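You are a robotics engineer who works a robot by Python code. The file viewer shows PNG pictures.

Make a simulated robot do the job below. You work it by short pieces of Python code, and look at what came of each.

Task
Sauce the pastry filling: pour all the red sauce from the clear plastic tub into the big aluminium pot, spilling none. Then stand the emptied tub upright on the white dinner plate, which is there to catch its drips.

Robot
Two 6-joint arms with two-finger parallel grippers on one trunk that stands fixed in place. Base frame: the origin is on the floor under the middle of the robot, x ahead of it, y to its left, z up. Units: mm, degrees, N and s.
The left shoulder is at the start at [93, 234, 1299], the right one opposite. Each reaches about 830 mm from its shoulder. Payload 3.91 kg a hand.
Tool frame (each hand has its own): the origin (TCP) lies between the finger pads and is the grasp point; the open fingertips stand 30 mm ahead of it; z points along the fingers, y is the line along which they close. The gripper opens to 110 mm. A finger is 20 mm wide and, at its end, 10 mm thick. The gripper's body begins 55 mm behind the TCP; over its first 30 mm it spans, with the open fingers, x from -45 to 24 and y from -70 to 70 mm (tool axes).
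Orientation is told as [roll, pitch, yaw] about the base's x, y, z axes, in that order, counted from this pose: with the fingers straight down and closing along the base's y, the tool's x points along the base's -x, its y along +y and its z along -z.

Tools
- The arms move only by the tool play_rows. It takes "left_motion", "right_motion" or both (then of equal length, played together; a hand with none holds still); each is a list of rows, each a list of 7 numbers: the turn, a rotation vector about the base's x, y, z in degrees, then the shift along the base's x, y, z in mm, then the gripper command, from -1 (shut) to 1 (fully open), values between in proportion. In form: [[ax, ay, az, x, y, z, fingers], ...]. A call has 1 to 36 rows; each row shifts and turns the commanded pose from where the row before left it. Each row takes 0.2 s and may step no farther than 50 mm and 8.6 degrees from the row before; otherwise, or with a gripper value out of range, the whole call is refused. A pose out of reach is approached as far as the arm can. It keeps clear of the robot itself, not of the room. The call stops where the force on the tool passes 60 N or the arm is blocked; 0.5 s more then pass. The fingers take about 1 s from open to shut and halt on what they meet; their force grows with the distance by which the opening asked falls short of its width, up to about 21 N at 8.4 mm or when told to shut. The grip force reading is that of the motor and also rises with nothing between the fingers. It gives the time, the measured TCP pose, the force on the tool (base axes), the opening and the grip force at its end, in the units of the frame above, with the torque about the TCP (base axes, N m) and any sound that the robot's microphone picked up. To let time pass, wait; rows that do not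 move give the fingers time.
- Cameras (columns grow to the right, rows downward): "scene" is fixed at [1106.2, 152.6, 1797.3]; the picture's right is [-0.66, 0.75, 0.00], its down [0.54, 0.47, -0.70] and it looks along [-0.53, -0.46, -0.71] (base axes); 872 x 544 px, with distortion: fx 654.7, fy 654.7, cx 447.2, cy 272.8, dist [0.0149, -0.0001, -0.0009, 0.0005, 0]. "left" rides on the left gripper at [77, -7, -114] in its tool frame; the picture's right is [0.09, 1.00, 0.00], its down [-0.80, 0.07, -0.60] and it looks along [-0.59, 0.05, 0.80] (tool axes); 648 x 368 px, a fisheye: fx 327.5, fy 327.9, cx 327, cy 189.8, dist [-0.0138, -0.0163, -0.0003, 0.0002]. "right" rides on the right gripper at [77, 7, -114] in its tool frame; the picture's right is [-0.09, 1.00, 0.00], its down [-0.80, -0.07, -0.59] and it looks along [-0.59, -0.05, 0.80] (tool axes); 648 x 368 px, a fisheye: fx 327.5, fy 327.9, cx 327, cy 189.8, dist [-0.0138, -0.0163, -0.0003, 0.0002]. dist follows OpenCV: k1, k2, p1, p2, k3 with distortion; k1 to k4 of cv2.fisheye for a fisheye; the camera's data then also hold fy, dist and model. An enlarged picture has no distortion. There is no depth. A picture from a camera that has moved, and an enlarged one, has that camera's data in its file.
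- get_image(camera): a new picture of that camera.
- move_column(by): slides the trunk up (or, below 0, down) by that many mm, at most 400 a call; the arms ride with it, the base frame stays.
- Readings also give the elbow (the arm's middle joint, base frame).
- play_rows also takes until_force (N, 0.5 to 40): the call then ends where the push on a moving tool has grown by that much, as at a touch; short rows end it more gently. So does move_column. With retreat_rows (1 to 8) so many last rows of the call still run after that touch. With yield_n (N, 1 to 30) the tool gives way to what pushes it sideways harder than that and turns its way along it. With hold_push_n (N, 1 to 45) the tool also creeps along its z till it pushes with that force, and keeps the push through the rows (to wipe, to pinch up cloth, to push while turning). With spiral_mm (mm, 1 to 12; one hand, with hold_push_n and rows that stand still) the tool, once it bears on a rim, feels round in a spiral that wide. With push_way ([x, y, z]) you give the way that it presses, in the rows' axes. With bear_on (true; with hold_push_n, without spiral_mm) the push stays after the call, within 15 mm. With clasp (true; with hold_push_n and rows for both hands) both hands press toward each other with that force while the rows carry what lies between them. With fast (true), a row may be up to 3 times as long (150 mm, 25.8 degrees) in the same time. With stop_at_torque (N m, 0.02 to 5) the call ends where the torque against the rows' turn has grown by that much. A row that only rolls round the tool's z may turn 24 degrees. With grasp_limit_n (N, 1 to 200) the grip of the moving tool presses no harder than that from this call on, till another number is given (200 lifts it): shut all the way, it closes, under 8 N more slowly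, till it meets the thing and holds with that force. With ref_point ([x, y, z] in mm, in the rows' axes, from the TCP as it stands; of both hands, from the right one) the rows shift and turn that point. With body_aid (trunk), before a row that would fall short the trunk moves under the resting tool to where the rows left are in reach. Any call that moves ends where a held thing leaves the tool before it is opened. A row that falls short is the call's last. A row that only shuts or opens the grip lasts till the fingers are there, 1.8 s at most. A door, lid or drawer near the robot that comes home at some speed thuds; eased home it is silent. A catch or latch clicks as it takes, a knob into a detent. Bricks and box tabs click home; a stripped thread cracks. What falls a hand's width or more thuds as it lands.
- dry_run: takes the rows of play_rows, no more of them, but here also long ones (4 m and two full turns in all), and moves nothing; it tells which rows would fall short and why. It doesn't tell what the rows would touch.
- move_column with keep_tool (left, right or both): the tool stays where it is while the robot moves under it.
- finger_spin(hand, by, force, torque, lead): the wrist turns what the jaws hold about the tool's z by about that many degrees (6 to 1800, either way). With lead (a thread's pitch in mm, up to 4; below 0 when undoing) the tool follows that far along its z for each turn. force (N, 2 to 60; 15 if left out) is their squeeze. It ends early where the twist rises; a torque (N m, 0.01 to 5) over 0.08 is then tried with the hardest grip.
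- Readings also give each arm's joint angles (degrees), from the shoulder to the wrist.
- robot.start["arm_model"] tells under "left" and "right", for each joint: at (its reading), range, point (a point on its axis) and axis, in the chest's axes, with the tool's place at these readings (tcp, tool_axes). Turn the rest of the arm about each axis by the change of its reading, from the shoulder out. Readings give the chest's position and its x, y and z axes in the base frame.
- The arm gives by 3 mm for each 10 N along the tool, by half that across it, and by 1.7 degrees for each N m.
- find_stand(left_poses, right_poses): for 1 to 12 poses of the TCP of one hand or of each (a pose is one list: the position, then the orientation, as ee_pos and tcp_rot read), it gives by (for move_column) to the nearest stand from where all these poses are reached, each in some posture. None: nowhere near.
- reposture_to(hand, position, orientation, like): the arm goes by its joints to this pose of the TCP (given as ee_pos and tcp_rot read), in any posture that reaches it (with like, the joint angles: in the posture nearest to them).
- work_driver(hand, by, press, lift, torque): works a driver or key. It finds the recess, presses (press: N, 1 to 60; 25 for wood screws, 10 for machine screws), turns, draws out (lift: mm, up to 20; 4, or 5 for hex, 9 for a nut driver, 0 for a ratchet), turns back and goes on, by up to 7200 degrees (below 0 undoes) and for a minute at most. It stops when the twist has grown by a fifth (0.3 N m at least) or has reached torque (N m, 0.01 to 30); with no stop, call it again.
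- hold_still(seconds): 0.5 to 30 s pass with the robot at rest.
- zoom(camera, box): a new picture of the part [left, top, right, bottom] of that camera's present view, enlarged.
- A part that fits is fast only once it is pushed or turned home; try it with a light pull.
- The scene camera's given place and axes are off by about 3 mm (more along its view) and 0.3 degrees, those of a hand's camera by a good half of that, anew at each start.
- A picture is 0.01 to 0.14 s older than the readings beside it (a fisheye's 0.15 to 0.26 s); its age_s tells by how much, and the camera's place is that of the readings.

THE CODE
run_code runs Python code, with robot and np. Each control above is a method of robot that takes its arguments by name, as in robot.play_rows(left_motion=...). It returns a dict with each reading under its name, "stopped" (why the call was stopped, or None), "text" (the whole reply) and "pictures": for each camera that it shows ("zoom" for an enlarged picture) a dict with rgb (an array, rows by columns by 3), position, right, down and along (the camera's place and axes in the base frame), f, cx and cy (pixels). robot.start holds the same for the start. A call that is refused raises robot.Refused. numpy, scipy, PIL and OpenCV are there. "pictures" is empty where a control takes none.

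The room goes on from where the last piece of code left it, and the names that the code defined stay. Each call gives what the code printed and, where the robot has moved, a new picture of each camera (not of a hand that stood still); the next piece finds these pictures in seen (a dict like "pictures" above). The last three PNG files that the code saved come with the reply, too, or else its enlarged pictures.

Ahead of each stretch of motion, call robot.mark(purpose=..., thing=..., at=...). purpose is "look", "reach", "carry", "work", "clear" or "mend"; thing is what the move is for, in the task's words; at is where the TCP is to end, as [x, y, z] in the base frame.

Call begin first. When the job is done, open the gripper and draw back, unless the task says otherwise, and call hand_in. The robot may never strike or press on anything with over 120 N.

Request:
begin()

```text
The code runs in /workdir/runs/start0.
time: 0.0
left_ee_pos: [642.0, 233.4, 999.8]
left_tcp_rot: [0.1, 0.0, 0.0]
left_wrist_force: [-0.2, -0.4, -0.3]
left_wrist_torque: [0.01, -0.02, 0.02]
left_gripper_width: 110.0
left_grip_force: 0.0
left_joint angles: [48.6, 11.3, 0.0, 67.9, 13.6, -115.2, 8.3]
left_elbow: [369.7, 268.5, 1083.1]
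right_ee_pos: [336.4, -370.8, 1251.7]
right_tcp_rot: [0.1, 0.0, 0.2]
right_wrist_force: [-0.9, -0.3, 0.1]
right_wrist_torque: [0.02, -0.02, 0.01]
right_gripper_width: 109.9
right_grip_force: 0.0
right_joint angles: [6.6, 130.5, 0.0, 128.2, -52.6, 71.6, -148.7]
right_elbow: [82.3, -503.4, 1521.1]
trunk travel left (down, up): [-788.0, 152.0]
chest position: [4.5, -2.2, 1293.8]
chest axes: [[1.0, 0.0, -0.0038], [0.0, 1.0, 0.0011], [0.0038, -0.0011, 1.0]]
at 0 s; pictures: scene, right, left
```

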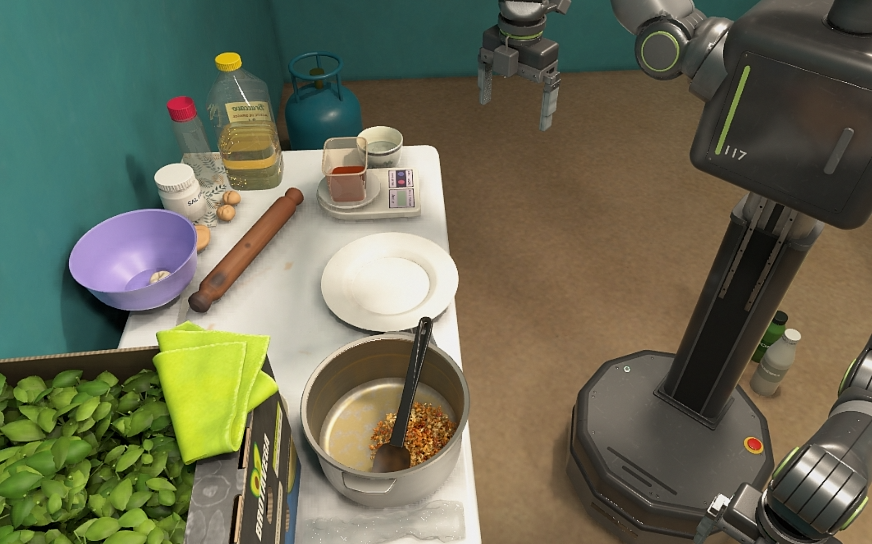

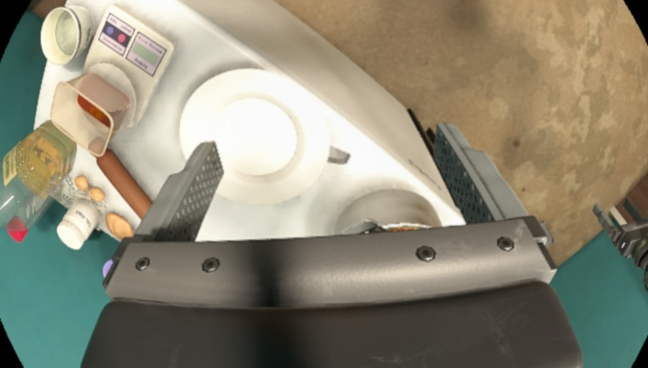

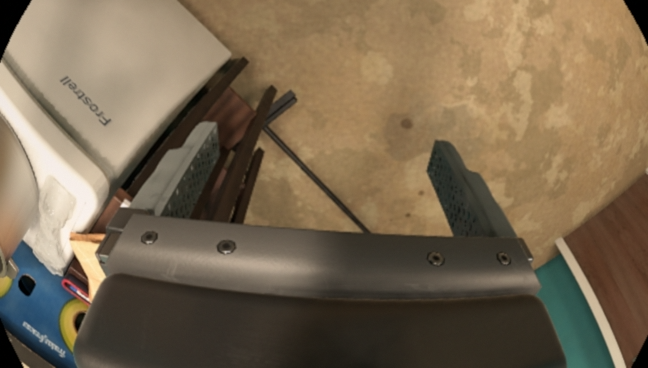

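```python
import numpy as np, cv2
from PIL import Image
print(robot.start.keys())
print(robot.start['arm_model'])
for k,v in robot.start['pictures'].items():
    print(k,{a:(b if a!='rgb' else b.shape) for a,b in v.items()})
z1=robot.zoom(camera='scene',box=[290,110,450,230])
z2=robot.zoom(camera='scene',box=[280,300,500,520])
z3=robot.zoom(camera='right',box=[20,0,220,180])
print(z1['pictures']['zoom'].keys())
for z in (z1,z2,z3): print({a:(b if a!='rgb' else b.shape) for a,b in z['pictures']['zoom'].items()})
```

```text
dict_keys(['stopped', 'text', 'time', 'left_ee_pos', 'left_tcp_rot', 'left_wrist_force', 'left_wrist_torque', 'left_gripper_width', 'left_grip_force', 'left_joint angles', 'left_elbow', 'right_ee_pos', 'right_tcp_rot', 'right_wrist_force', 'right_wrist_torque', 'right_gripper_width', 'right_grip_force', 'right_joint angles', 'right_elbow', 'trunk travel left (down, up)', 'chest position', 'chest axes', 'pictures', 'arm_model'])
{'left': {'at': [48.63, 11.31, 0.0, 67.89, 13.64, -115.19, 8.26], 'range': [[-66.0, 170.0], [-23.0, 147.0], [0.0, 0.0], [2.0, 144.0], [-164.0, 164.0], [-115.0, 115.0], [-172.0, 172.0]], 'point': [[75.1, 166.4, 0.3], [88.1, 234.9, 6.0], [167.0, 246.7, -62.3], [364.4, 270.3, -206.9], [456.3, 261.7, -184.3], [632.3, 236.2, -99.2], [632.7, 236.2, -154.2]], 'axis': [[0.0009, -0.9692, -0.2464], [0.6581, -0.1849, 0.7299], [0.0, 0.0, 0.0], [-0.0387, -0.9764, -0.2124], [-0.8927, 0.1293, -0.4316], [-0.1435, -0.9897, 0.0003], [-0.0066, 0.0012, 1.0]], 'slides': [False, False, False, False, False, False, False], 'tcp': [633.6, 236.0, -289.2], 'tool_axes': [[-1.0, -0.0002, -0.0066], [-0.0002, 1.0, -0.0012], [0.0066, -0.0012, -1.0]]}, 'right': {'at': [6.63, 130.53, 0.0, 128.23, -52.65, 71.65, -148.75], 'range': [[-66.0, 170.0], [-23.0, 147.0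], [0.0, 0.0], [2.0, 144.0], [-164.0, 164.0], [-115.0, 115.0], [-172.0, 172.0]], 'point': [[75.1, -163.6, 0.6], [77.1, -233.6, 0.8], [71.5, -313.4, 68.8], [78.3, -499.0, 229.8], [165.2, -464.9, 212.7], [325.5, -367.7, 151.6], [325.9, -367.7, 96.6]], 'axis': [[-0.0009, -0.9686, 0.2484], [-0.9929, -0.0287, -0.1157], [0.0, 0.0, 0.0], [-0.1065, 0.6492, 0.7532], [0.813, 0.4929, -0.3099], [-0.5196, 0.8544, -0.0043], [0.0067, -0.001, -1.0]], 'slides': [False, False, False, False, False, False, False], 'tcp': [326.8, -367.9, -38.4], 'tool_axes': [[-1.0, -0.0009, -0.0067], [-0.0009, 1.0, -0.001], [0.0067, -0.001, -1.0]]}}
scene {'position': array([1106.2,  152.6, 1797.3]), 'right': array([-0.6563,  0.7545,  0.    ]), 'down': array([ 0.5364,  0.4666, -0.7032]), 'along': array([-0.5306, -0.4615, -0.711 ]), 'f': 654.7, 'cx': 447.2, 'cy': 272.8, 'fy': 654.7, 'dist': array([ 0.0149, -0.0001, -0.0009,  0.0005,  0.    ]), 'model': 'radial', 'age_s': 0.045, 'rgb': (544, 872, 3)}
right {'position': array([ 259. , -364.5, 1365.7]), 'right': array([0.0868, 0.9962, 0.002 ]), 'down': array([ 0.8014, -0.0709,  0.5939]), 'along': array([ 0.5918, -0.0499, -0.8046]), 'f': 327.5, 'cx': 327.0, 'cy': 189.8, 'fy': 327.9, 'dist': array([-0.0138, -0.0163, -0.0003,  0.0002]), 'model': 'fisheye', 'age_s': 0.214, 'rgb': (368, 648, 3)}
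left {'position': array([ 565.6,  227.7, 1112.9]), 'right': array([-0.0901,  0.9959,  0.0018]), 'down': array([0.8016, 0.0714, 0.5935]), 'along': array([ 0.5909,  0.0549, -0.8048]), 'f': 327.5, 'cx': 327.0, 'cy': 189.8, 'fy': 327.9, 'dist': array([-0.0138, -0.0163, -0.0003,  0.0002]), 'model': 'fisheye', 'age_s': 0.188, 'rgb': (368, 648, 3)}
dict_keys(['position', 'right', 'down', 'along', 'f', 'cx', 'cy', 'age_s', 'rgb'])
{'position': array([1106.2,  152.6, 1797.3]), 'right': array([-0.6563,  0.7545,  0.    ]), 'down': array([ 0.5364,  0.4666, -0.7032]), 'along': array([-0.5306, -0.4615, -0.711 ]), 'f': 2978.3, 'cx': 786.8, 'cy': 739.3, 'age_s': 0.045, 'rgb': (545, 872, 3)}
{'position': array([1106.2,  152.6, 1797.3]), 'right': array([-0.6563,  0.7545,  0.    ]), 'down': array([ 0.5364,  0.4666, -0.7032]), 'along': array([-0.5306, -0.4615, -0.711 ]), 'f': 1624.0, 'cx': 577.7, 'cy': -67.5, 'age_s': 0.045, 'rgb': (545, 872, 3)}
{'position': array([ 259. , -364.5, 1365.7]), 'right': array([0.0868, 0.9962, 0.002 ]), 'down': array([ 0.8014, -0.0709,  0.5939]), 'along': array([ 0.5918, -0.0499, -0.8046]), 'f': 306.7, 'cx': 657.4, 'cy': 657.4, 'age_s': 0.214, 'rgb': (648, 648, 3)}
at 0 s; pictures: 002_zoom.png, 003_zoom.png, 004_zoom.png
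```

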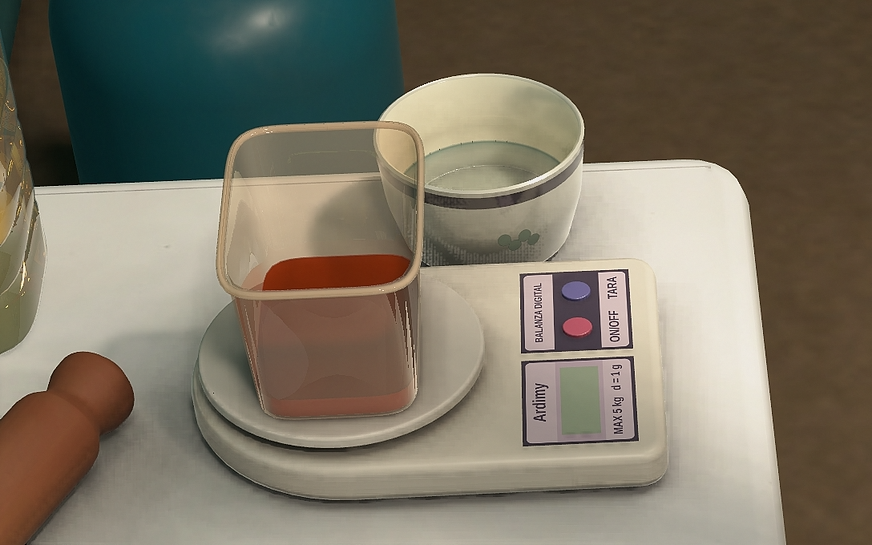

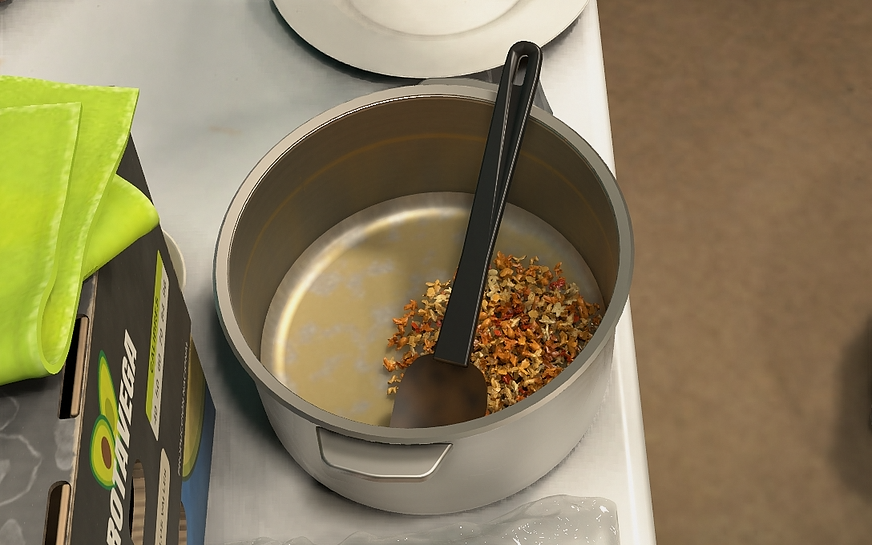

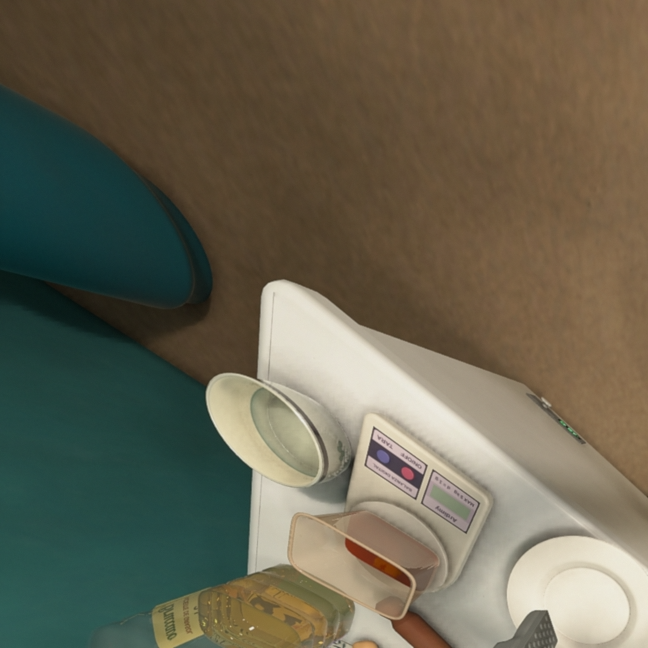

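```python
def ray(p,u,v):
    if p.get('model')=='fisheye':
        K=np.array([[p['f'],0,p['cx']],[0,p['fy'],p['cy']],[0,0,1.]])
        xd=(u-p['cx'])/p['f']; yd=(v-p['cy'])/p['fy']; td=np.hypot(xd,yd); k=p['dist']
        t=td
        for i in range(30):
            f=t*(1+k[0]*t**2+k[1]*t**4+k[2]*t**6+k[3]*t**8)-td
            df=1+3*k[0]*t**2+5*k[1]*t**4+7*k[2]*t**6+9*k[3]*t**8
            t-=f/df
        d=np.array([np.sin(t)*xd/max(td,1e-9),np.sin(t)*yd/max(td,1e-9),np.cos(t)])
    elif p.get('model')=='radial':
        K=np.array([[p['f'],0,p['cx']],[0,p['fy'],p['cy']],[0,0,1.]])
        q=cv2.undistortPoints(np.array([[[u,v]]],float),K,np.array(p['dist']))[0,0]
        d=np.array([q[0],q[1],1])
    else:
        d=np.array([(u-p['cx'])/p['f'],(v-p['cy'])/p['f'],1])
    w=d[0]*np.array(p['right'])+d[1]*np.array(p['down'])+d[2]*np.array(p['along'])
    return np.array(p['position'],float),w/np.linalg.norm(w)
def proj(p,X):
    X=np.atleast_2d(np.array(X,float))-p['position']
    c=np.stack([X@p['right'],X@p['down'],X@p['along']],1)
    if p.get('model')=='fisheye':
        r=np.hypot(c[:,0],c[:,1]); t=np.arctan2(r,c[:,2]);k=p['dist']
        td=t*(1+k[0]*t**2+k[1]*t**4+k[2]*t**6+k[3]*t**8)
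        return np.stack([p['cx']+p['f']*td*c[:,0]/r,p['cy']+p['fy']*td*c[:,1]/r],1)
    if p.get('model')=='radial':
        K=np.array([[p['f'],0,p['cx']],[0,p['fy'],p['cy']],[0,0,1.]])
        return cv2.projectPoints(c,np.zeros(3),np.zeros(3),K,np.array(p['dist']))[0][:,0]
    return np.stack([p['cx']+p['f']*c[:,0]/c[:,2],p['cy']+p['f']*c[:,1]/c[:,2]],1)
def tri(*obs):
    A=np.zeros((3,3));b=np.zeros(3);rs=[]
    for p,u,v in obs:
        o,d=ray(p,u,v);M=np.eye(3)-np.outer(d,d);A+=M;b+=M@o;rs.append((o,M))
    X=np.linalg.solve(A,b)
    return X.round(1),[round(float(np.linalg.norm(M@(X-o))),1) for o,M in rs]
def onz(p,u,v,z):
    o,d=ray(p,u,v);return o+d*(z-o[2])/d[2]
S0=robot.start['pictures']['scene'];R0=robot.start['pictures']['right']
Z1=z1['pictures']['zoom'];Z2=z2['pictures']['zoom'];Z3=z3['pictures']['zoom']
Z4=robot.zoom(camera='right',box=[45,55,145,165])['pictures']['zoom']
Z5=robot.zoom(camera='right',box=[170,50,380,250])['pictures']['zoom']
Z6=robot.zoom(camera='scene',box=[300,215,480,345])['pictures']['zoom']
```

```text
at 0 s; pictures: 005_zoom.png, 006_zoom.png, 007_zoom.png
```

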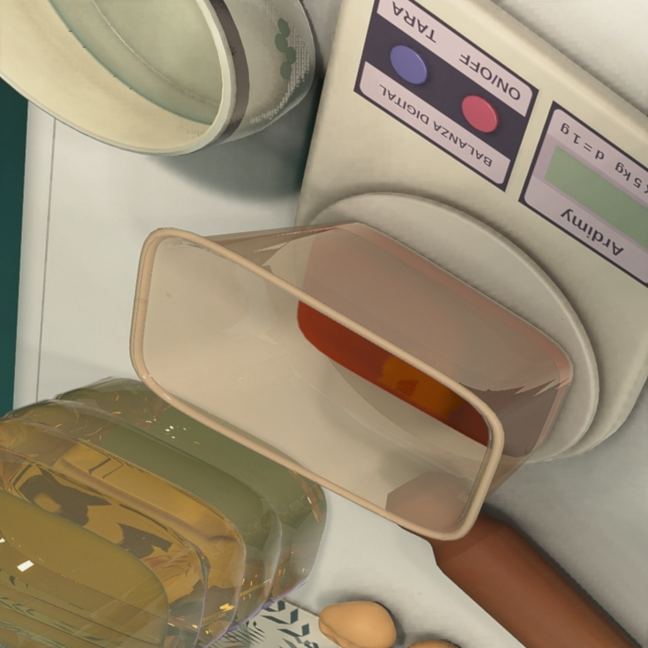

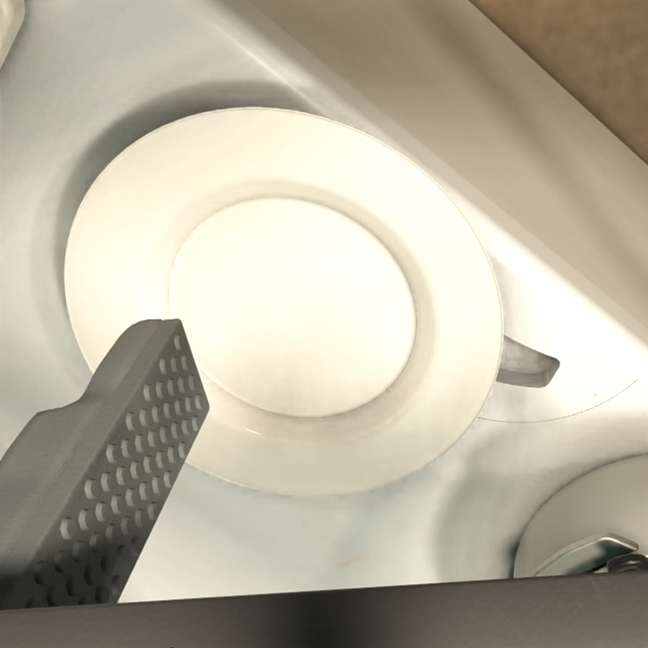

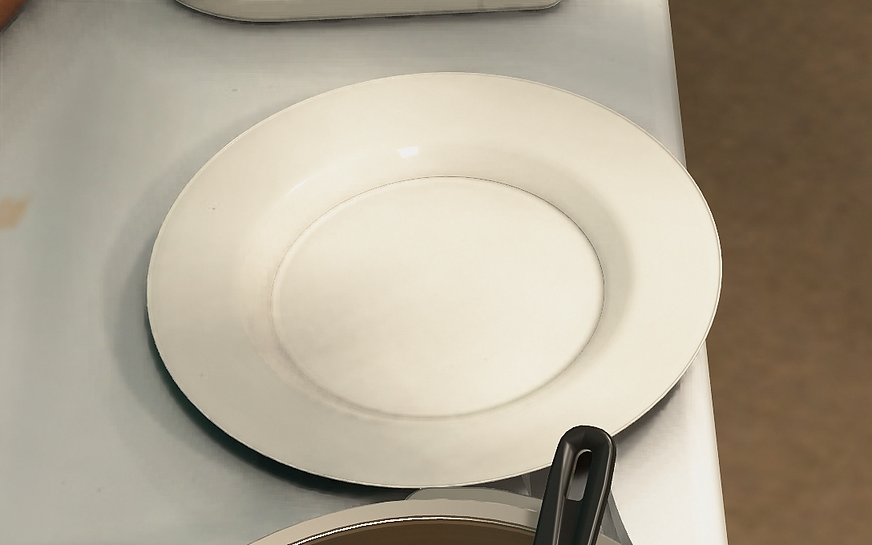

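```python
print('blue btn',tri((Z1,576,290),(Z4,408,63)))
print('red btn',tri((Z1,577,326),(Z4,480,112)))
from scipy.optimize import least_squares
def fit_circle(obs,x0):
    def res(x):
        r=[]
        for p,pts in obs:
            for u,v in pts:
                X=onz(p,u,v,x[2]); r.append(np.hypot(X[0]-x[0],X[1]-x[1])-x[3])
        return np.array(r)
    s=least_squares(res,x0);return s.x.round(1),np.abs(s.fun).max().round(1)
print('plate rim',fit_circle([(Z6,[(147,300),(440,72),(721,265),(420,487),(250,452),(650,136),(232,146)]),(Z5,[(65,275),(255,107),(503,320),(320,495),(430,172),(120,155),(440,455)])],[450,-400,880,120]))
print('plate well',fit_circle([(Z6,[(272,300),(445,176),(604,285),(430,417),(330,212),(560,211)]),(Z5,[(168,290),(275,197),(416,320),(315,417),(370,232),(200,222)])],[450,-400,870,70]))
def sd_rr(px,py,x):
    cx,cy,z,th,a,b,r=x
    c,s=np.cos(th),np.sin(th);dx=px-cx;dy=py-cy
    q=np.abs([c*dx+s*dy,-s*dx+c*dy])-[a-r,b-r]
    return np.linalg.norm(np.maximum(q,0))+min(q.max(),0)-r
def fit_rr(obs,x0):
    def res(x):
        r=[]
        for p,pts in obs:
            for u,v in pts:
                X=onz(p,u,v,x[2]); r.append(sd_rr(X[0],X[1],x))
        return np.array(r)
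    s=least_squares(res,x0);return s.x,np.abs(s.fun).max().round(1)
rimobs=[(Z1,[(300,127),(350,125),(385,124),(412,131),(421,160),(420,210),(418,255),(408,281),(370,289),(320,293),(270,295),(235,290),(221,265),(224,220),(228,175),(240,141),(270,129)]),
(Z4,[(165,232),(200,243),(260,272),(330,311),(400,353),(460,391),(490,414),(498,440),(487,480),(473,515),(450,537),(410,524),(350,496),(280,460),(220,427),(165,395),(140,370),(135,340),(141,290),(149,245)])]
x,e=fit_rr(rimobs,[400,-700,1000,0.7,50,40,15]);print(x.round(2),np.degrees(x[3]),e)
rim=x
```

```text
blue btn (array([ 254.4, -727.4,  884.5]), [2.3, 2.3])
red btn (array([ 275.4, -706.2,  884.5]), [2.5, 2.5])
plate rim (array([ 507.6, -514.7,  881.5,  133.4]), np.float64(2.8))
plate well (array([ 507.5, -514.7,  864.3,   77.8]), np.float64(1.0))
[ 3.7105e+02 -7.7307e+02  9.7711e+02  7.9000e-01  6.6970e+01  4.5150e+01
  2.0280e+01] 45.22206176865071 3.4
at 0 s; pictures: none, as the robot has not moved
```

```python
print('pan',fit_circle([(Z1,[(198,360),(205,391),(250,425),(330,437),(400,427),(460,392),(484,345),(470,305),(440,283),(215,318)]),(Z4,[(330,207),(385,193),(450,205),(520,250),(570,315),(596,390),(585,435)])],[370,-770,890,70]))
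print('cup rim',fit_circle([(Z1,[(374,135),(400,96),(480,73),(550,89),(584,130),(560,175),(480,197),(420,186)]),(Z4,[(205,0),(234,90),(215,135),(160,155),(80,132),(10,88)])],[250,-830,920,55]))
Z7=robot.zoom(camera='right',box=[310,120,470,250])['pictures']['zoom']
Z8=robot.zoom(camera='left',box=[0,80,160,320])['pictures']['zoom']
potrim=[(214,265),(235,197),(300,128),(420,85),(560,119),(615,180),(633,255),(615,325),(560,390),(480,430),(400,441),(320,423),(255,375),(222,320)]
for z in (960,980,1000,1020,1040):
    P=np.array([onz(Z2,u,v,z) for u,v in potrim])
    s=least_squares(lambda x:np.hypot(P[:,0]-x[0],P[:,1]-x[1])-x[2],[700,-300,130]);print(z,s.x.round(1),np.abs(s.fun).max().round(1))
potbot=[(270,425),(300,465),(350,498),(420,514),(500,499),(560,460),(600,410)]
for z in (858,868):
    P=np.array([onz(Z2,u,v,z) for u,v in potbot])
    s=least_squares(lambda x:np.hypot(P[:,0]-x[0],P[:,1]-x[1])-x[2],[700,-300,130]);print(z,s.x.round(1),np.abs(s.fun).max().round(1))
```

```text
pan (array([ 372.2, -773. ,  894.5,   70.5]), np.float64(4.5))
cup rim (array([ 222.1, -824.9,  919.7,   55.6]), np.float64(3.5))
960 [ 745.1 -284.4  126.7] 0.8
980 [ 753.7 -273.9  123.7] 0.8
1000 [ 762.3 -263.5  120.7] 0.8
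1020 [ 771.  -253.   117.6] 0.8
1040 [ 779.6 -242.6  114.6] 0.8
858 [ 748.1 -280.9  116.5] 0.8
868 [ 751.9 -276.3  115.2] 0.8
at 0 s; pictures: 008_zoom.png, 009_zoom.png
```

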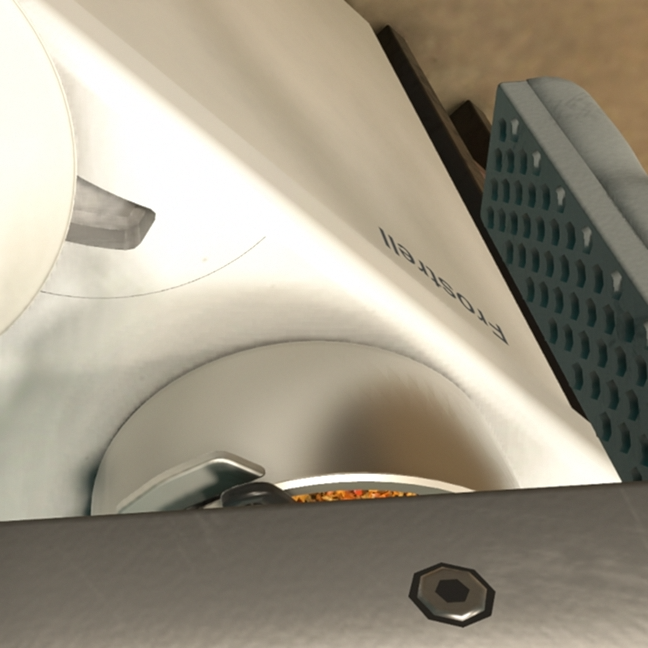

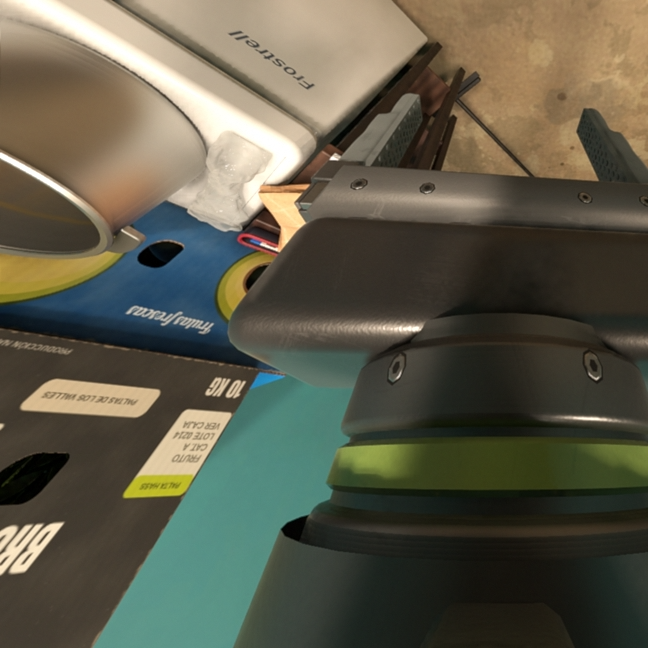

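```python
print('pot',fit_circle([(Z2,potrim),(Z7,[(280,482),(350,473),(420,477),(470,489)])],[750,-280,990,120]))
print('pot',fit_circle([(Z2,potrim),(Z8,[(0,151),(50,177),(95,207),(113,235),(90,254),(50,257),(0,253)])],[750,-280,990,120]))
print('pot bottom',fit_circle([(Z2,potbot),(Z7,[(92,490),(115,425),(200,365),(320,340),(430,366),(495,430)])],[750,-280,860,115]))
print('spatula end',tri((Z2,526,45),(Z7,250,484)))
for n,uv in dict(tcorner=(437,148),tfront=(480,540),tmid=(452,270)).items(): print(n,onz(S0,*uv,858).round())
print('oil cap', [onz(S0,229,60,z).round() for z in (1100,1130,1160)], onz(S0,255,178,858).round())
print('red cap',tri((S0,181,105),(R0,16,234)))
print('pin end',tri((S0,294,195),(R0,100,152)))
print('pin end2',onz(S0,200,301,885).round())
print('box corner',[onz(S0,270,337,z).round() for z in (1000,1050,1100)])
print('box corner',[onz(S0,280,392,z).round() for z in (1000,1050,1100)])
# tub base
for uv in [(266,412),(280,418),(340,417),(400,412),(415,400)]: 
    X=onz(Z1,*uv,895)-[371,-773,0]; print(((X[0]+X[1])/2**.5).round(1),((-X[0]+X[1])/2**.5).round(1))
for uv in [(350,223),(420,260),(490,303),(560,346),(571,370)]: 
    X=onz(Z4,*uv,895)-[371,-773,0]; print(((X[0]+X[1])/2**.5).round(1),((-X[0]+X[1])/2**.5).round(1))
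# sauce level
for z in (905,910,915,920,930):
    X=onz(Z1,340,256,z)-[371,-773,0];Y=onz(Z4,380,386,z)-[371,-773,0]
    print(z,((X[0]+X[1])/2**.5).round(1),((-Y[0]+Y[1])/2**.5).round(1))
```

```text
pot (array([ 751.3, -276.9,  974.3,  124.5]), np.float64(0.8))
pot (array([ 750.8, -277.3,  967.5,  128. ]), np.float64(10.3))
pot bottom (array([ 750.8, -277.2,  865.2,  115.5]), np.float64(1.9))
spatula end (array([ 608.6, -320.7,  998.5]), [3.1, 3.1])
tcorner [  93. -762.  858.]
tfront [782. -67. 858.]
tmid [ 393. -455.  858.]
oil cap [array([  405., -1093.,  1100.]), array([  435., -1039.,  1130.]), array([ 465., -986., 1160.])] [  465. -1004.   858.]
red cap (array([  548. , -1079.7,  1055.9]), [2.1, 2.1])
pin end (array([ 474.5, -837.8,  895.5]), [3.9, 3.9])
pin end2 [ 786. -741.  885.]
box corner [array([ 799., -481., 1000.]), array([ 818., -441., 1050.]), array([ 838., -402., 1100.])]
box corner [array([ 854., -388., 1000.]), array([ 870., -354., 1050.]), array([ 886., -320., 1100.])]
47.3 -36.4
52.3 -29.5
53.5 -1.0
51.7 27.5
43.1 34.4
-49.0 32.9
-19.1 36.1
13.0 36.3
47.0 36.5
55.4 27.1
905 -62.0 -38.7
910 -55.0 -34.3
915 -48.1 -29.9
920 -41.2 -25.5
930 -27.3 -16.7
at 0 s; pictures: none, as the robot has not moved
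```

```python
from scipy.spatial.transform import Rotation as Rot, Slerp
AM=robot.start['arm_model']['right']
at=np.array(AM['at']);rng=np.array(AM['range']);PT=np.array(AM['point']);AX=np.array(AM['axis'])
C0=np.array(robot.start['chest position']);CA=np.array(robot.start['chest axes']).T
B0=np.diag([-1.,1,-1])
def rpy2R(r): return Rot.from_euler('xyz',r,degrees=True).as_matrix()@B0
def R2rpy(R): return Rot.from_matrix(R@B0.T).as_euler('xyz',degrees=True)
def rod(a,t):
    a=np.array(a,float);a=a/np.linalg.norm(a);K=np.array([[0,-a[2],a[1]],[a[2],0,-a[0]],[-a[1],a[0],0]]);t=np.radians(t)
    return np.eye(3)+np.sin(t)*K+(1-np.cos(t))*K@K
idx=[0,1,3,4,5,6]
def fk(q,dz=0,full=False):
    R=CA.copy();t=C0+[0,0,dz];ps=[];axs=[]
    for i in idx:
        ps.append(R@PT[i]+t);axs.append(R@AX[i])
        Ri=rod(AX[i],q[i]-at[i]);t=t+R@(PT[i]-Ri@PT[i]);R=R@Ri
    p=R@np.array(AM['tcp'])+t;Rt=R@np.array(AM['tool_axes']).T
    return (p,Rt,np.array(ps),np.array(axs)) if full else (p,Rt)
def ik(p,R,q0,dz=0,lim=True,n=60):
    q=np.array(q0,float)
    for it in range(n):
        pp,RR,ps,axs=fk(q,dz,True)
        e=np.r_[(p-pp)/300,Rot.from_matrix(R@RR.T).as_rotvec()]
        if np.linalg.norm(e)<1e-4:break
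        J=np.vstack([np.cross(axs,pp-ps).T/300,axs.T])
        d=J.T@np.linalg.solve(J@J.T+1e-4*np.eye(6),e)
        d*=min(1,0.4/np.abs(d).max())
        q[idx]+=np.degrees(d)
        if lim:q=np.clip(q,rng[:,0],rng[:,1])
    return q,np.linalg.norm(e)
def allik(p,R,dz=0,N=40):
    rs=np.random.RandomState(0);out=[]
    for k in range(N):
        q,e=ik(p,R,rs.uniform(rng[:,0],rng[:,1]),dz)
        if e<1e-3 and not any(np.abs(q-o).max()<2 for o in out):out.append(q)
    return out
q0=np.array(robot.start['right_joint angles'])
print(fk(q0,0,True))
print([q.round() for q in allik(*fk(q0))])
U=np.array([1,1,0])/2**.5;N_=np.array([-1,1,0])/2**.5
tub=np.array([371.5,-773,895])
for dz in (0,-100,-200):
  for pit in (30,45,60,70):
    p=tub+U*25+[0,0,48];R=rpy2R([0,pit,45])
    print(dz,pit)
    for q in allik(p,R,dz,25): print('   ',q.round(),fk(q,dz,True)[2][2].round())
```

```text
(array([ 331.31763674, -369.91740787, 1253.64381417]), array([[-1.00002521e+00,  7.06821046e-04,  3.03324071e-03],
       [ 7.23296107e-04,  9.99999561e-01,  1.83377880e-03],
       [-3.03282787e-03,  1.84194610e-03, -1.00002449e+00]]), array([[  79.60228   , -165.80066   , 1293.93466   ],
       [  81.59403234, -235.8011385 , 1294.04904885],
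       [  83.76476574, -501.57209765, 1522.61324796],
       [ 170.61249977, -467.48377462, 1505.2242391 ],
       [ 330.7143851 , -370.25581012, 1443.64859452],
       [ 330.91275392, -370.09997554, 1388.6472881 ]]), array([[ 4.39200000e-05, -9.68873240e-01,  2.47337960e-01],
       [-9.93400025e-01, -2.84440798e-02, -1.11454584e-01],
       [-1.03197753e-01,  6.47986415e-01,  7.54709941e-01],
       [ 8.11995086e-01,  4.93041869e-01, -3.12312520e-01],
       [-5.18985489e-01,  8.54789186e-01,  2.90338104e-05],
       [ 3.03324071e-03,  1.83377880e-03, -1.00002449e+00]]))
[array([   7.,  130.,    0.,  128.,  -53.,   72., -149.]), array([  7., 131.,   0., 128., 127., -72.,  31.])]
0 30
    [  27.   57.    0.   41. -159.   93.  102.] [ 222. -519. 1140.]
    [ 27.  57.   0.  41.  21. -93. -78.] [ 222. -519. 1140.]
0 45
    [ 31.  51.   0.  36.   1. -94. -76.] [ 250. -496. 1126.]
0 60
    [ 37.  46.   0.  23. -19. -91. -73.] [ 287. -468. 1125.]
    [ 37.  46.   0.  24. 161.  91. 107.] [ 287. -468. 1125.]
0 70
-100 30
    [  27.   65.    0.   53.   27. -106.  -78.] [ 205. -544. 1079.]
-100 45
    [  29.   59.    0.   52.    6. -109.  -80.] [ 228. -525. 1057.]
-100 60
    [  32.   53.    0.   48.  -14. -109.  -82.] [ 249. -503. 1037.]
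-100 70
    [  33.   50.    0.   43.  -26. -107.  -83.] [ 262. -489. 1027.]
    [ 33.  50.   0.  43. 154. 107.  97.] [ 261. -489. 1027.]
-200 30
-200 45
-200 60
-200 70
at 0 s; pictures: none, as the robot has not moved
```

```python
Z9=robot.zoom(camera='scene',box=[150,320,400,544])['pictures']['zoom']
Z10=robot.zoom(camera='scene',box=[305,130,390,215])['pictures']['zoom']
for z in (870,890,910): print(z,onz(Z2,452,360,z).round(),onz(Z2,438,425,z).round(), onz(Z2,520,330,z).round())
```

```text
870 [ 756. -258.  870.] [ 794. -234.  870.] [ 711. -240.  870.]
890 [ 763. -249.  890.] [ 800. -225.  890.] [ 720. -232.  890.]
910 [ 771. -241.  910.] [ 807. -217.  910.] [ 728. -223.  910.]
at 0 s; pictures: 010_zoom.png, 011_zoom.png
```

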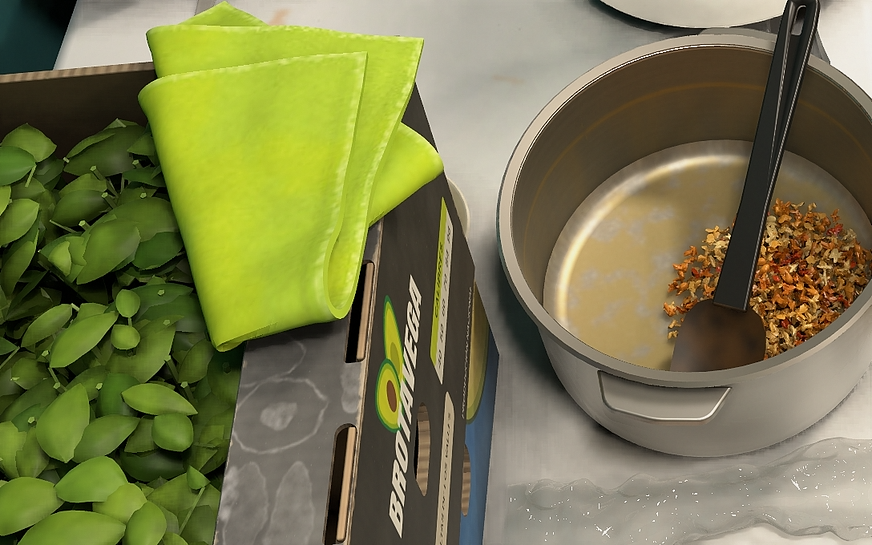

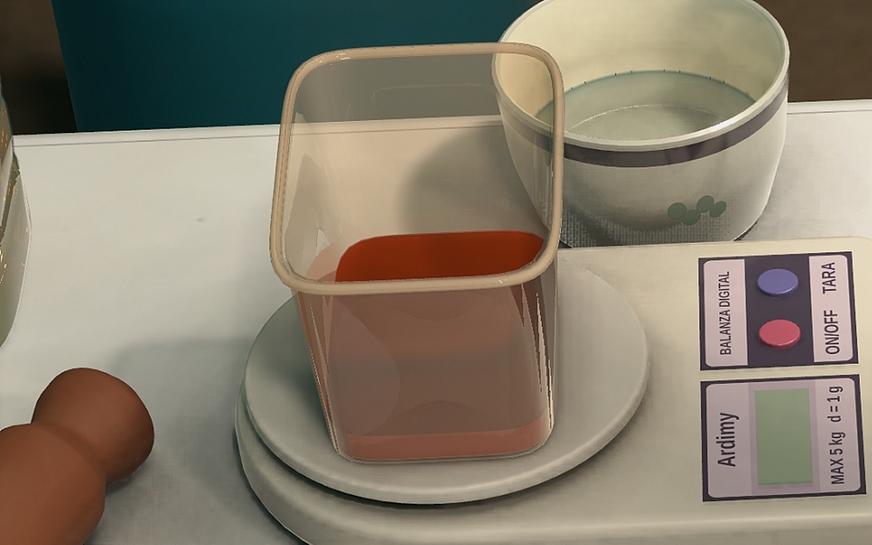

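```python
a=tri((Z9,449,393),(Z8,26,395));b=tri((Z9,421,494),(Z8,60,470));c=tri((Z9,396,530),(Z8,50,548));print(a,b,c)
for uv in [(415,85),(380,260),(360,430),(350,540),(423,38),(444,165)]:
    print(uv,[onz(Z9,*uv,z).round() for z in (1100,1150,1200)])
print('box lower edge',[ (onz(Z9,473,280,z).round(),onz(Z9,461,540,z).round()) for z in (1000,1020)])
print('bowl',onz(Z9,468,215,900).round())
```

```text
(array([ 959.5, -235.7, 1071.8]), [4.0, 4.0]) (array([1006.3, -183.2, 1117.7]), [3.6, 3.6]) (array([1029.5, -156. , 1161. ]), [5.0, 5.0])
(415, 85) [array([ 860., -380., 1100.]), array([ 877., -342., 1150.]), array([ 895., -304., 1200.])]
(380, 260) [array([ 940., -306., 1100.]), array([ 952., -273., 1150.]), array([ 964., -240., 1200.])]
(360, 430) [array([1001., -240., 1100.]), array([1008., -212., 1150.]), array([1016., -184., 1200.])]
(350, 540) [array([1035., -202., 1100.]), array([1040., -177., 1150.]), array([1045., -151., 1200.])]
(423, 38) [array([ 836., -404., 1100.]), array([ 855., -364., 1150.]), array([ 875., -324., 1200.])]
(444, 165) [array([ 883., -327., 1100.]), array([ 899., -293., 1150.]), array([ 915., -258., 1200.])]
box lower edge [(array([ 889., -322., 1000.]), array([ 988., -211., 1000.])), (array([ 895., -310., 1020.]), array([ 991., -202., 1020.]))]
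bowl [ 833. -421.  900.]
at 0 s; pictures: none, as the robot has not moved
```

```python
# tub frame: origin base centre, X toward the hand (= +U at start), Y=+N at start, Z up
def rr_pts(a,b,r,n=6):
    P=[]
    for k,(sx,sy) in enumerate([(1,1),(-1,1),(-1,-1),(1,-1)]):
        for t in np.linspace(0,90,n)+90*k:
            P.append([sx*(a-r)+r*np.cos(np.radians(t)),sy*(b-r)+r*np.sin(np.radians(t))])
    P=np.array(P);Q=np.roll(P,-1,0)
    return np.stack([P,.75*P+.25*Q,(P+Q)/2,.25*P+.75*Q],1).reshape(-1,2)
TUBP=np.vstack([np.c_[rr_pts(54+15*s,36+11*s,17+5*s),np.full(96,83*s)] for s in np.linspace(0,1,5)])
def boxpts(x,y,z,n=5): return np.array([[a,b,c] for a in np.linspace(*x,n) for b in np.linspace(*y,n) for c in np.linspace(*z,n)])
HANDP=np.vstack([boxpts((-10,10),(40,58),(-55,30)),boxpts((-10,10),(-58,-40),(-55,30)),boxpts((-45,24),(-75,75),(-85,-55)),boxpts((-45,40),(-72,72),(-130,-85)),boxpts((-50,50),(-50,50),(-240,-130)),boxpts((50,100),(-25,35),(-140,-95))])
POT=np.array([751,-277,974.])
def seg(P,a,b):
    a=np.array(a,float);b=np.array(b,float);t=np.clip((P-a)@(b-a)/((b-a)@(b-a)),0,1);return np.linalg.norm(P-a-t[:,None]*(b-a),axis=1)
def clear(P):
    r=np.hypot(P[:,0]-POT[0],P[:,1]-POT[1]);dp=np.hypot(np.maximum(np.abs(r-120)-5,0),np.maximum(P[:,2]-POT[2],0))
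    ds=seg(P,[609,-321,1000],[800,-228,872])-12
    u=P[:,:2]@U[:2];n=P[:,:2]@N_[:2]
    db=np.linalg.norm(np.maximum(np.c_[385-u,n+828,P[:,2]-1215],0),axis=1)
    return np.array([dp.min(),ds.min(),db.min()])
def Rz(a):return rod([0,0,1],a)
def plan_pour(phi,g,alpha,yaws,lipxy,ths,dz=0,q=None,verbose=True):
    Rg=rpy2R([0,90-phi,0]);d=np.array([-np.cos(np.radians(alpha)),np.sin(np.radians(alpha)),0])
    lip=np.array([-47,25*np.sign(alpha),83])+22*d
    ax=np.cross([0,0,1],d)
    q=np.array([50,20,0,50,0,-60,-30.]) if q is None else q
    for th in ths:
        yaw=np.interp(th,[0,130],yaws)
        Rt=Rz(yaw)@rod(ax,th);L=np.r_[lipxy,np.interp(th,[0,50,80,130],[1100,1040,1005,1000])]
        o=L-Rt@lip;p=o+Rt@g;R=Rt@Rg
        q,e=ik(p,R,q,dz)
        print(th,p.round(),q.round()[idx],'%.3f'%e,'tub',clear(o+TUBP@Rt.T).round(),'hand',clear(p+HANDP@R.T).round(),'dir',(Rz(yaw)@d).round(2)[:2])
g=np.array([30,0,54.])
for alpha,yaws in [(45,(135,135)),(45,(150,150)),(60,(150,150)),(35,(140,140))]:
    print(alpha,yaws);plan_pour(30,g,alpha,yaws,[750,-295],[0,25,50,75,100,120,135])
```

```text
45 (135, 135)
0 [ 713. -201. 1071.] [  45.   -8.   72.  -52.  -80. -127.] 0.000 tub [43. 69. 83.] hand [ 74.  82. 151.] dir [-0. -1.]
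25 [ 713. -197. 1083.] [  48.   -2.   79.  -25.  -89. -120.] 0.000 tub [52. 69. 80.] hand [ 76.  85. 154.] dir [-0. -1.]
50 [ 713. -212. 1093.] [  48.    9.   83.    5.  -92. -107.] 0.000 tub [56. 78. 72.] hand [ 71.  84. 141.] dir [-0. -1.]
75 [ 713. -243. 1094.] [ 44.  21.  81.  37. -82. -96.] 0.000 tub [57. 71. 60.] hand [ 71.  74. 115.] dir [-0. -1.]
100 [ 713. -283. 1101.] [ 41.  31.  73.  68. -70. -96.] 0.000 tub [80. 67. 51.] hand [87. 58. 88.] dir [-0. -1.]
120 [ 713. -317. 1097.] [  40.   35.   61.   94.  -64. -104.] 0.000 tub [81. 65. 51.] hand [75. 48. 82.] dir [-0. -1.]
135 [ 713. -341. 1087.] [  40.   35.   49.  113.  -66. -114.] 0.000 tub [71. 64. 54.] hand [57. 43. 89.] dir [-0. -1.]
45 (150, 150)
0 [ 690. -214. 1071.] [  36.   -6.   89.  -39.  -74. -146.] 0.000 tub [43. 60. 96.] hand [ 74.  72. 168.] dir [ 0.26 -0.97]
25 [ 689. -210. 1083.] [  41.    2.   91.  -11.  -90. -135.] 0.000 tub [51. 62. 94.] hand [ 74.  71. 174.] dir [ 0.26 -0.97]
50 [ 693. -225. 1093.] [  44.   15.   87.   20.  -92. -119.] 0.000 tub [55. 71. 87.] hand [ 69.  72. 150.] dir [ 0.26 -0.97]
75 [ 701. -254. 1094.] [  45.   26.   77.   51.  -85. -111.] 0.000 tub [56. 67. 73.] hand [ 69.  64. 130.] dir [ 0.26 -0.97]
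100 [ 711. -293. 1101.] [  47.   33.   58.   80.  -80. -115.] 0.000 tub [79. 68. 55.] hand [84. 68. 95.] dir [ 0.26 -0.97]
120 [ 720. -326. 1097.] [  54.   35.   32.   99.  -83. -126.] 0.000 tub [79. 66. 45.] hand [76. 71. 76.] dir [ 0.26 -0.97]
135 [ 726. -349. 1087.] [  63.   34.    2.  109.  -94. -137.] 0.125 tub [70. 66. 42.] hand [58. 72. 74.] dir [ 0.26 -0.97]
60 (150, 150)
0 [ 696. -213. 1071.] [  37.   -6.   87.  -39.  -74. -145.] 0.000 tub [43. 61. 92.] hand [ 74.  75. 163.] dir [ 0. -1.]
25 [ 696. -208. 1078.] [  39.    1.   92.  -14.  -82. -132.] 0.000 tub [45. 67. 90.] hand [ 73.  70. 167.] dir [ 0. -1.]
50 [ 696. -220. 1084.] [  38.   12.   93.   13.  -80. -116.] 0.000 tub [50. 76. 83.] hand [ 63.  69. 159.] dir [ 0. -1.]
75 [ 696. -246. 1083.] [  35.   22.   90.   40.  -68. -104.] 0.000 tub [57. 69. 70.] hand [ 58.  43. 134.] dir [ 0. -1.]
100 [ 696. -281. 1089.] [  31.   30.   82.   70.  -54. -103.] 0.000 tub [77. 59. 61.] hand [ 60.  27. 111.] dir [ 0. -1.]
120 [ 696. -311. 1087.] [  30.   33.   73.   97.  -48. -112.] 0.000 tub [69. 52. 62.] hand [ 49.  17. 107.] dir [ 0. -1.]
135 [ 696. -333. 1079.] [  29.   33.   65.  118.  -48. -121.] 0.000 tub [61. 46. 66.] hand [ 39.  12. 113.] dir [ 0. -1.]
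35 (140, 140)
0 [ 701. -205. 1071.] [  41.   -8.   79.  -49.  -78. -134.] 0.000 tub [43. 64. 90.] hand [ 74.  77. 160.] dir [ 0.26 -0.97]
25 [ 701. -202. 1086.] [  47.   -0.   83.  -20.  -93. -128.] 0.000 tub [53. 63. 88.] hand [ 77.  81. 165.] dir [ 0.26 -0.97]
50 [ 705. -218. 1098.] [  50.   12.   80.   14.  -98. -115.] 0.000 tub [56. 72. 81.] hand [ 76.  82. 133.] dir [ 0.26 -0.97]
75 [ 713. -249. 1099.] [  52.   24.   68.   46.  -92. -108.] 0.000 tub [57. 68. 68.] hand [ 79.  73. 106.] dir [ 0.26 -0.97]
100 [ 724. -290. 1106.] [  56.   32.   45.   74.  -88. -114.] 0.000 tub [80. 68. 52.] hand [93. 77. 82.] dir [ 0.26 -0.97]
120 [ 733. -325. 1102.] [  71.   34.    2.   88.  -93. -135.] 0.098 tub [78. 66. 41.] hand [85. 81. 62.] dir [ 0.26 -0.97]
135 [ 740. -349. 1091.] [  66.   34.    2.  102. -103. -129.] 0.283 tub [70. 65. 38.] hand [64. 83. 58.] dir [ 0.26 -0.97]
at 0 s; pictures: none, as the robot has not moved
```

```python
phi=30
Rg=rpy2R([0,90-phi,45.2]);pg=tub+U*30+[0,0,54]
ppre=pg-Rg[:,2]*85+[0,0,10]
for p in (pg,ppre):print(p.round(),ik(p,Rg,[37,46,0,23,-19,-91,-73]))
qpre,_=ik(ppre,Rg,[37,46,0,23,-19,-91,-73])
for s in np.linspace(0,1,11):
    p,R,ps,_=fk(q0+(qpre-q0)*s,0,True);print(p.round(),R[:,2].round(2),ps[2].round(),ps[4].round())
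print(robot.find_stand(right_poses=[list(pg)+[0,60,45.2],list(ppre)+[0,60,45.2]])['text'])
```

```text
[ 393. -752.  949.] (array([ 36.4457349 ,  46.03365005,   0.        ,  26.66715938,
       -18.86616483, -93.14391091, -73.51792072]), np.float64(3.872533824848083e-05))
[ 445. -700. 1002.] (array([  39.59146304,   43.42102154,    0.        ,   38.03136429,
        -22.27875459, -106.80298353,  -77.23763494]), np.float64(3.305030530293934e-07))
[ 331. -370. 1254.] [ 0.  0. -1.] [  84. -502. 1523.] [ 331. -370. 1444.]
[ 425. -355. 1296.] [ 0.4   0.32 -0.86] [  84. -533. 1480.] [ 350. -416. 1460.]
[ 503. -376. 1370.] [ 0.72  0.48 -0.5 ] [  91. -557. 1435.] [ 365. -466. 1465.]
[ 554. -441. 1447.] [ 0.91  0.4  -0.05] [ 104. -573. 1387.] [ 380. -518. 1457.]
[ 574. -543. 1496.] [0.94 0.12 0.32] [ 122. -581. 1339.] [ 396. -566. 1435.]
[ 570. -660. 1496.] [ 0.82 -0.27  0.51] [ 146. -581. 1293.] [ 415. -608. 1399.]
[ 549. -763. 1439.] [ 0.59 -0.66  0.46] [ 174. -572. 1249.] [ 438. -637. 1351.]
[ 522. -828. 1335.] [ 0.3  -0.93  0.23] [ 204. -554. 1209.] [ 465. -652. 1292.]
[ 493. -838. 1210.] [-0.02 -1.   -0.09] [ 237. -528. 1174.] [ 496. -649. 1228.]
[ 467. -791. 1090.] [-0.33 -0.87 -0.37] [ 270. -495. 1146.] [ 529. -625. 1161.]
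[ 445. -700. 1002.] [-0.61 -0.61 -0.5 ] [ 301. -455. 1124.] [ 561. -583. 1096.]
by: None
at 0 s; pictures: scene
```

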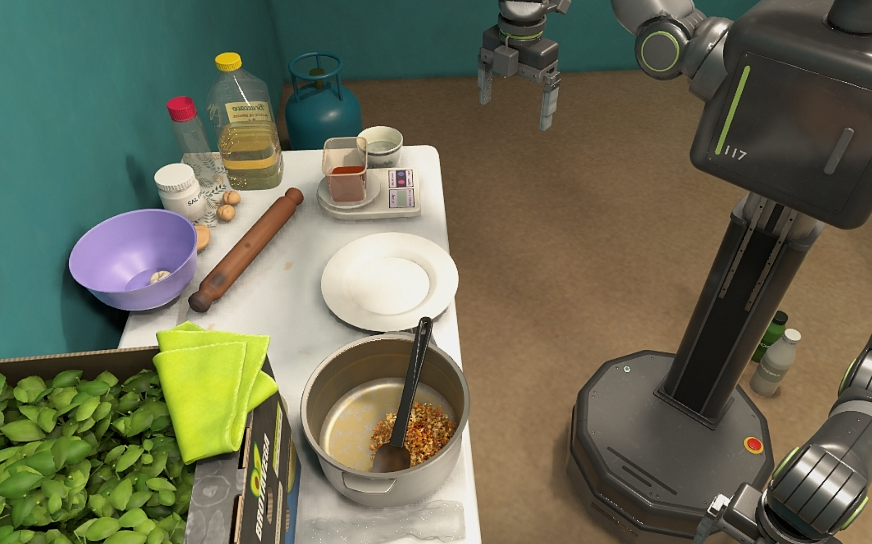

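```python
def fs(*poses):
    r=robot.find_stand(right_poses=[[float(x) for x in p] for p in poses]);return r['text']
for pit in (30,40,50,55,60):
    R=rpy2R([0,pit,45.2])
    print(pit,fs(list(pg)+[0,pit,45.2]),fs(list(pg-R[:,2]*85+[0,0,10])+[0,pit,45.2]))
p0=np.array(robot.start['right_ee_pos']);Rs=rpy2R(robot.start['right_tcp_rot'])
rv=Rot.from_matrix(Rg@Rs.T).as_rotvec(degrees=True)
print(robot.dry_run(right_motion=[list(rv)+list(ppre-p0)+[1],[0,0,0]+list(pg-ppre)+[1]])['text'])
```

```text
30 by: -100.0 by: 0.0
40 by: -100.0 by: 0.0
50 by: -100.0 by: 0.0
55 by: -100.0 by: None
60 by: -100.0 by: None
right hand would fall short: row 1, 2 (row 1: joint 6 at its end (1 is at the shoulder); short by 334.0 mm and 57.0 degrees; another posture of the arm reaches the last pose; with body_aid the robot looks for a place from which the rows are in reach)
at 0 s; pictures: scene
```

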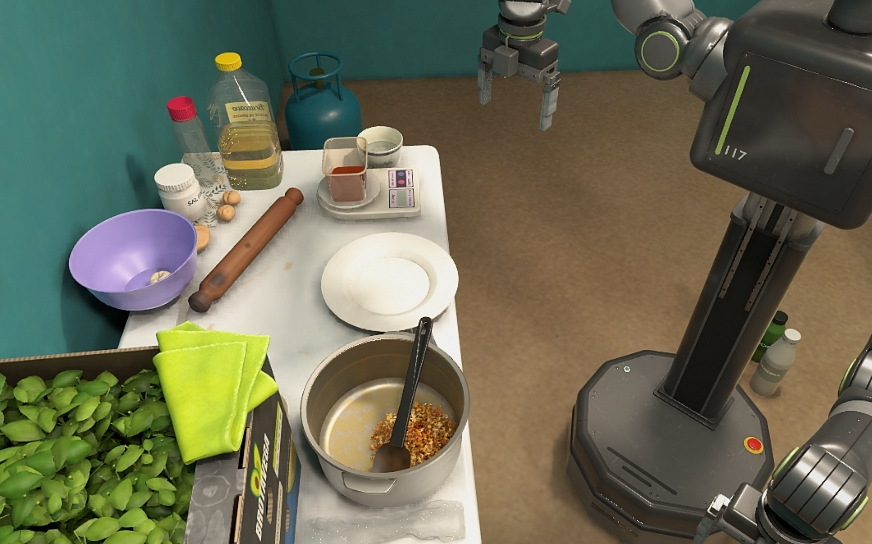

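```python
pp=tub+U*115;pp[2]=1050
qq,e=ik(pp,rpy2R([0,50,45.2]),qpre);print(pp,qq.round(),e)
robot.mark(purpose='reach',thing='clear plastic tub',at=[float(x) for x in pg])
try:
    r=robot.reposture_to(hand='right',position=[float(x) for x in pp],orientation=[0,50,45.2],like=[float(x) for x in qq]);print(r['text'])
except robot.Refused as ex: print('refused',ex)
```

```text
[ 452.81727984 -691.68272016 1050.        ] [  39.   49.    0.   50.  -10. -115.  -81.] 7.4575032919185746e-06
time: 5.3
left_ee_pos: [641.9, 233.1, 999.5]
left_tcp_rot: [0.1, 0.0, 0.0]
left_wrist_force: [0.2, 0.1, -0.1]
left_wrist_torque: [0.0, 0.02, 0.01]
left_gripper_width: 110.0
left_grip_force: 0.1
left_joint angles: [48.4, 11.3, 0.0, 68.3, 13.6, -115.4, 8.3]
left_elbow: [367.4, 271.9, 1082.6]
right_ee_pos: [453.9, -693.3, 1048.3]
right_tcp_rot: [0.2, 50.2, 45.5]
right_wrist_force: [0.3, 0.4, -0.6]
right_wrist_torque: [-0.04, -0.01, 0.0]
right_gripper_width: 109.9
right_grip_force: 0.1
right_joint angles: [38.0, 49.3, 0.0, 51.9, -9.6, -115.7, -80.8]
right_elbow: [283.9, -478.3, 1139.4]
trunk travel left (down, up): [-788.0, 152.0]
chest position: [6.3, -2.4, 1293.1]
chest axes: [[1.0, 0.0, -0.0048], [0.0, 1.0, 0.0016], [0.0048, -0.0016, 1.0]]
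at 5 s; pictures: scene, right
```

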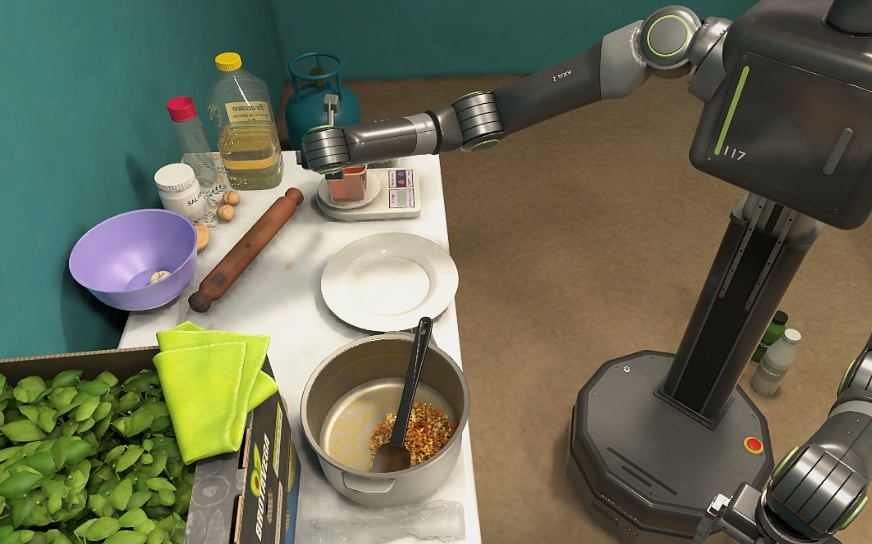

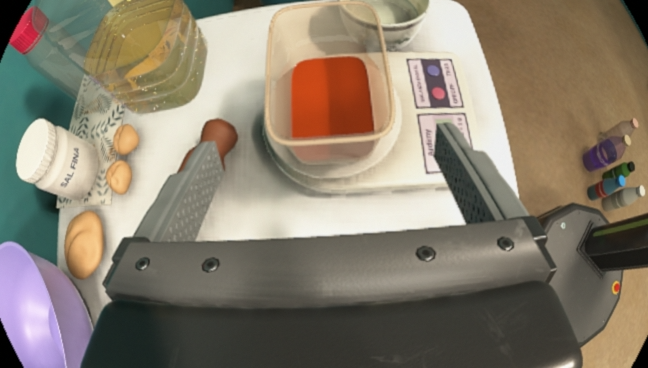

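```python
last=r
R1=seen['right']
Z11=robot.zoom(camera='right',box=[225,0,435,190])['pictures']['zoom']
def overlay(p,sets,name):
    im=np.ascontiguousarray(p['rgb']).copy()
    for P,c in sets:
        for u,v in proj(p,P):
            if abs(u)<5000 and abs(v)<5000: cv2.circle(im,(int(round(u)),int(round(v))),1,c,-1)
    Image.fromarray(im).save(name)
print(tri((Z1,576,290),(Z4,408,63),(R1,433.5,70.5)),tri((Z4,408,63),(R1,433.5,70.5)),tri((Z4,480,112),(R1,438,93)))
```

```text
(array([ 255.4, -726.7,  884. ]), [3.1, 2.0, 2.4]) (array([ 254.4, -727. ,  880. ]), [0.9, 0.9]) (array([ 275.4, -706.5,  878.8]), [0.6, 0.6])
at 5 s; pictures: 028_zoom.png
```

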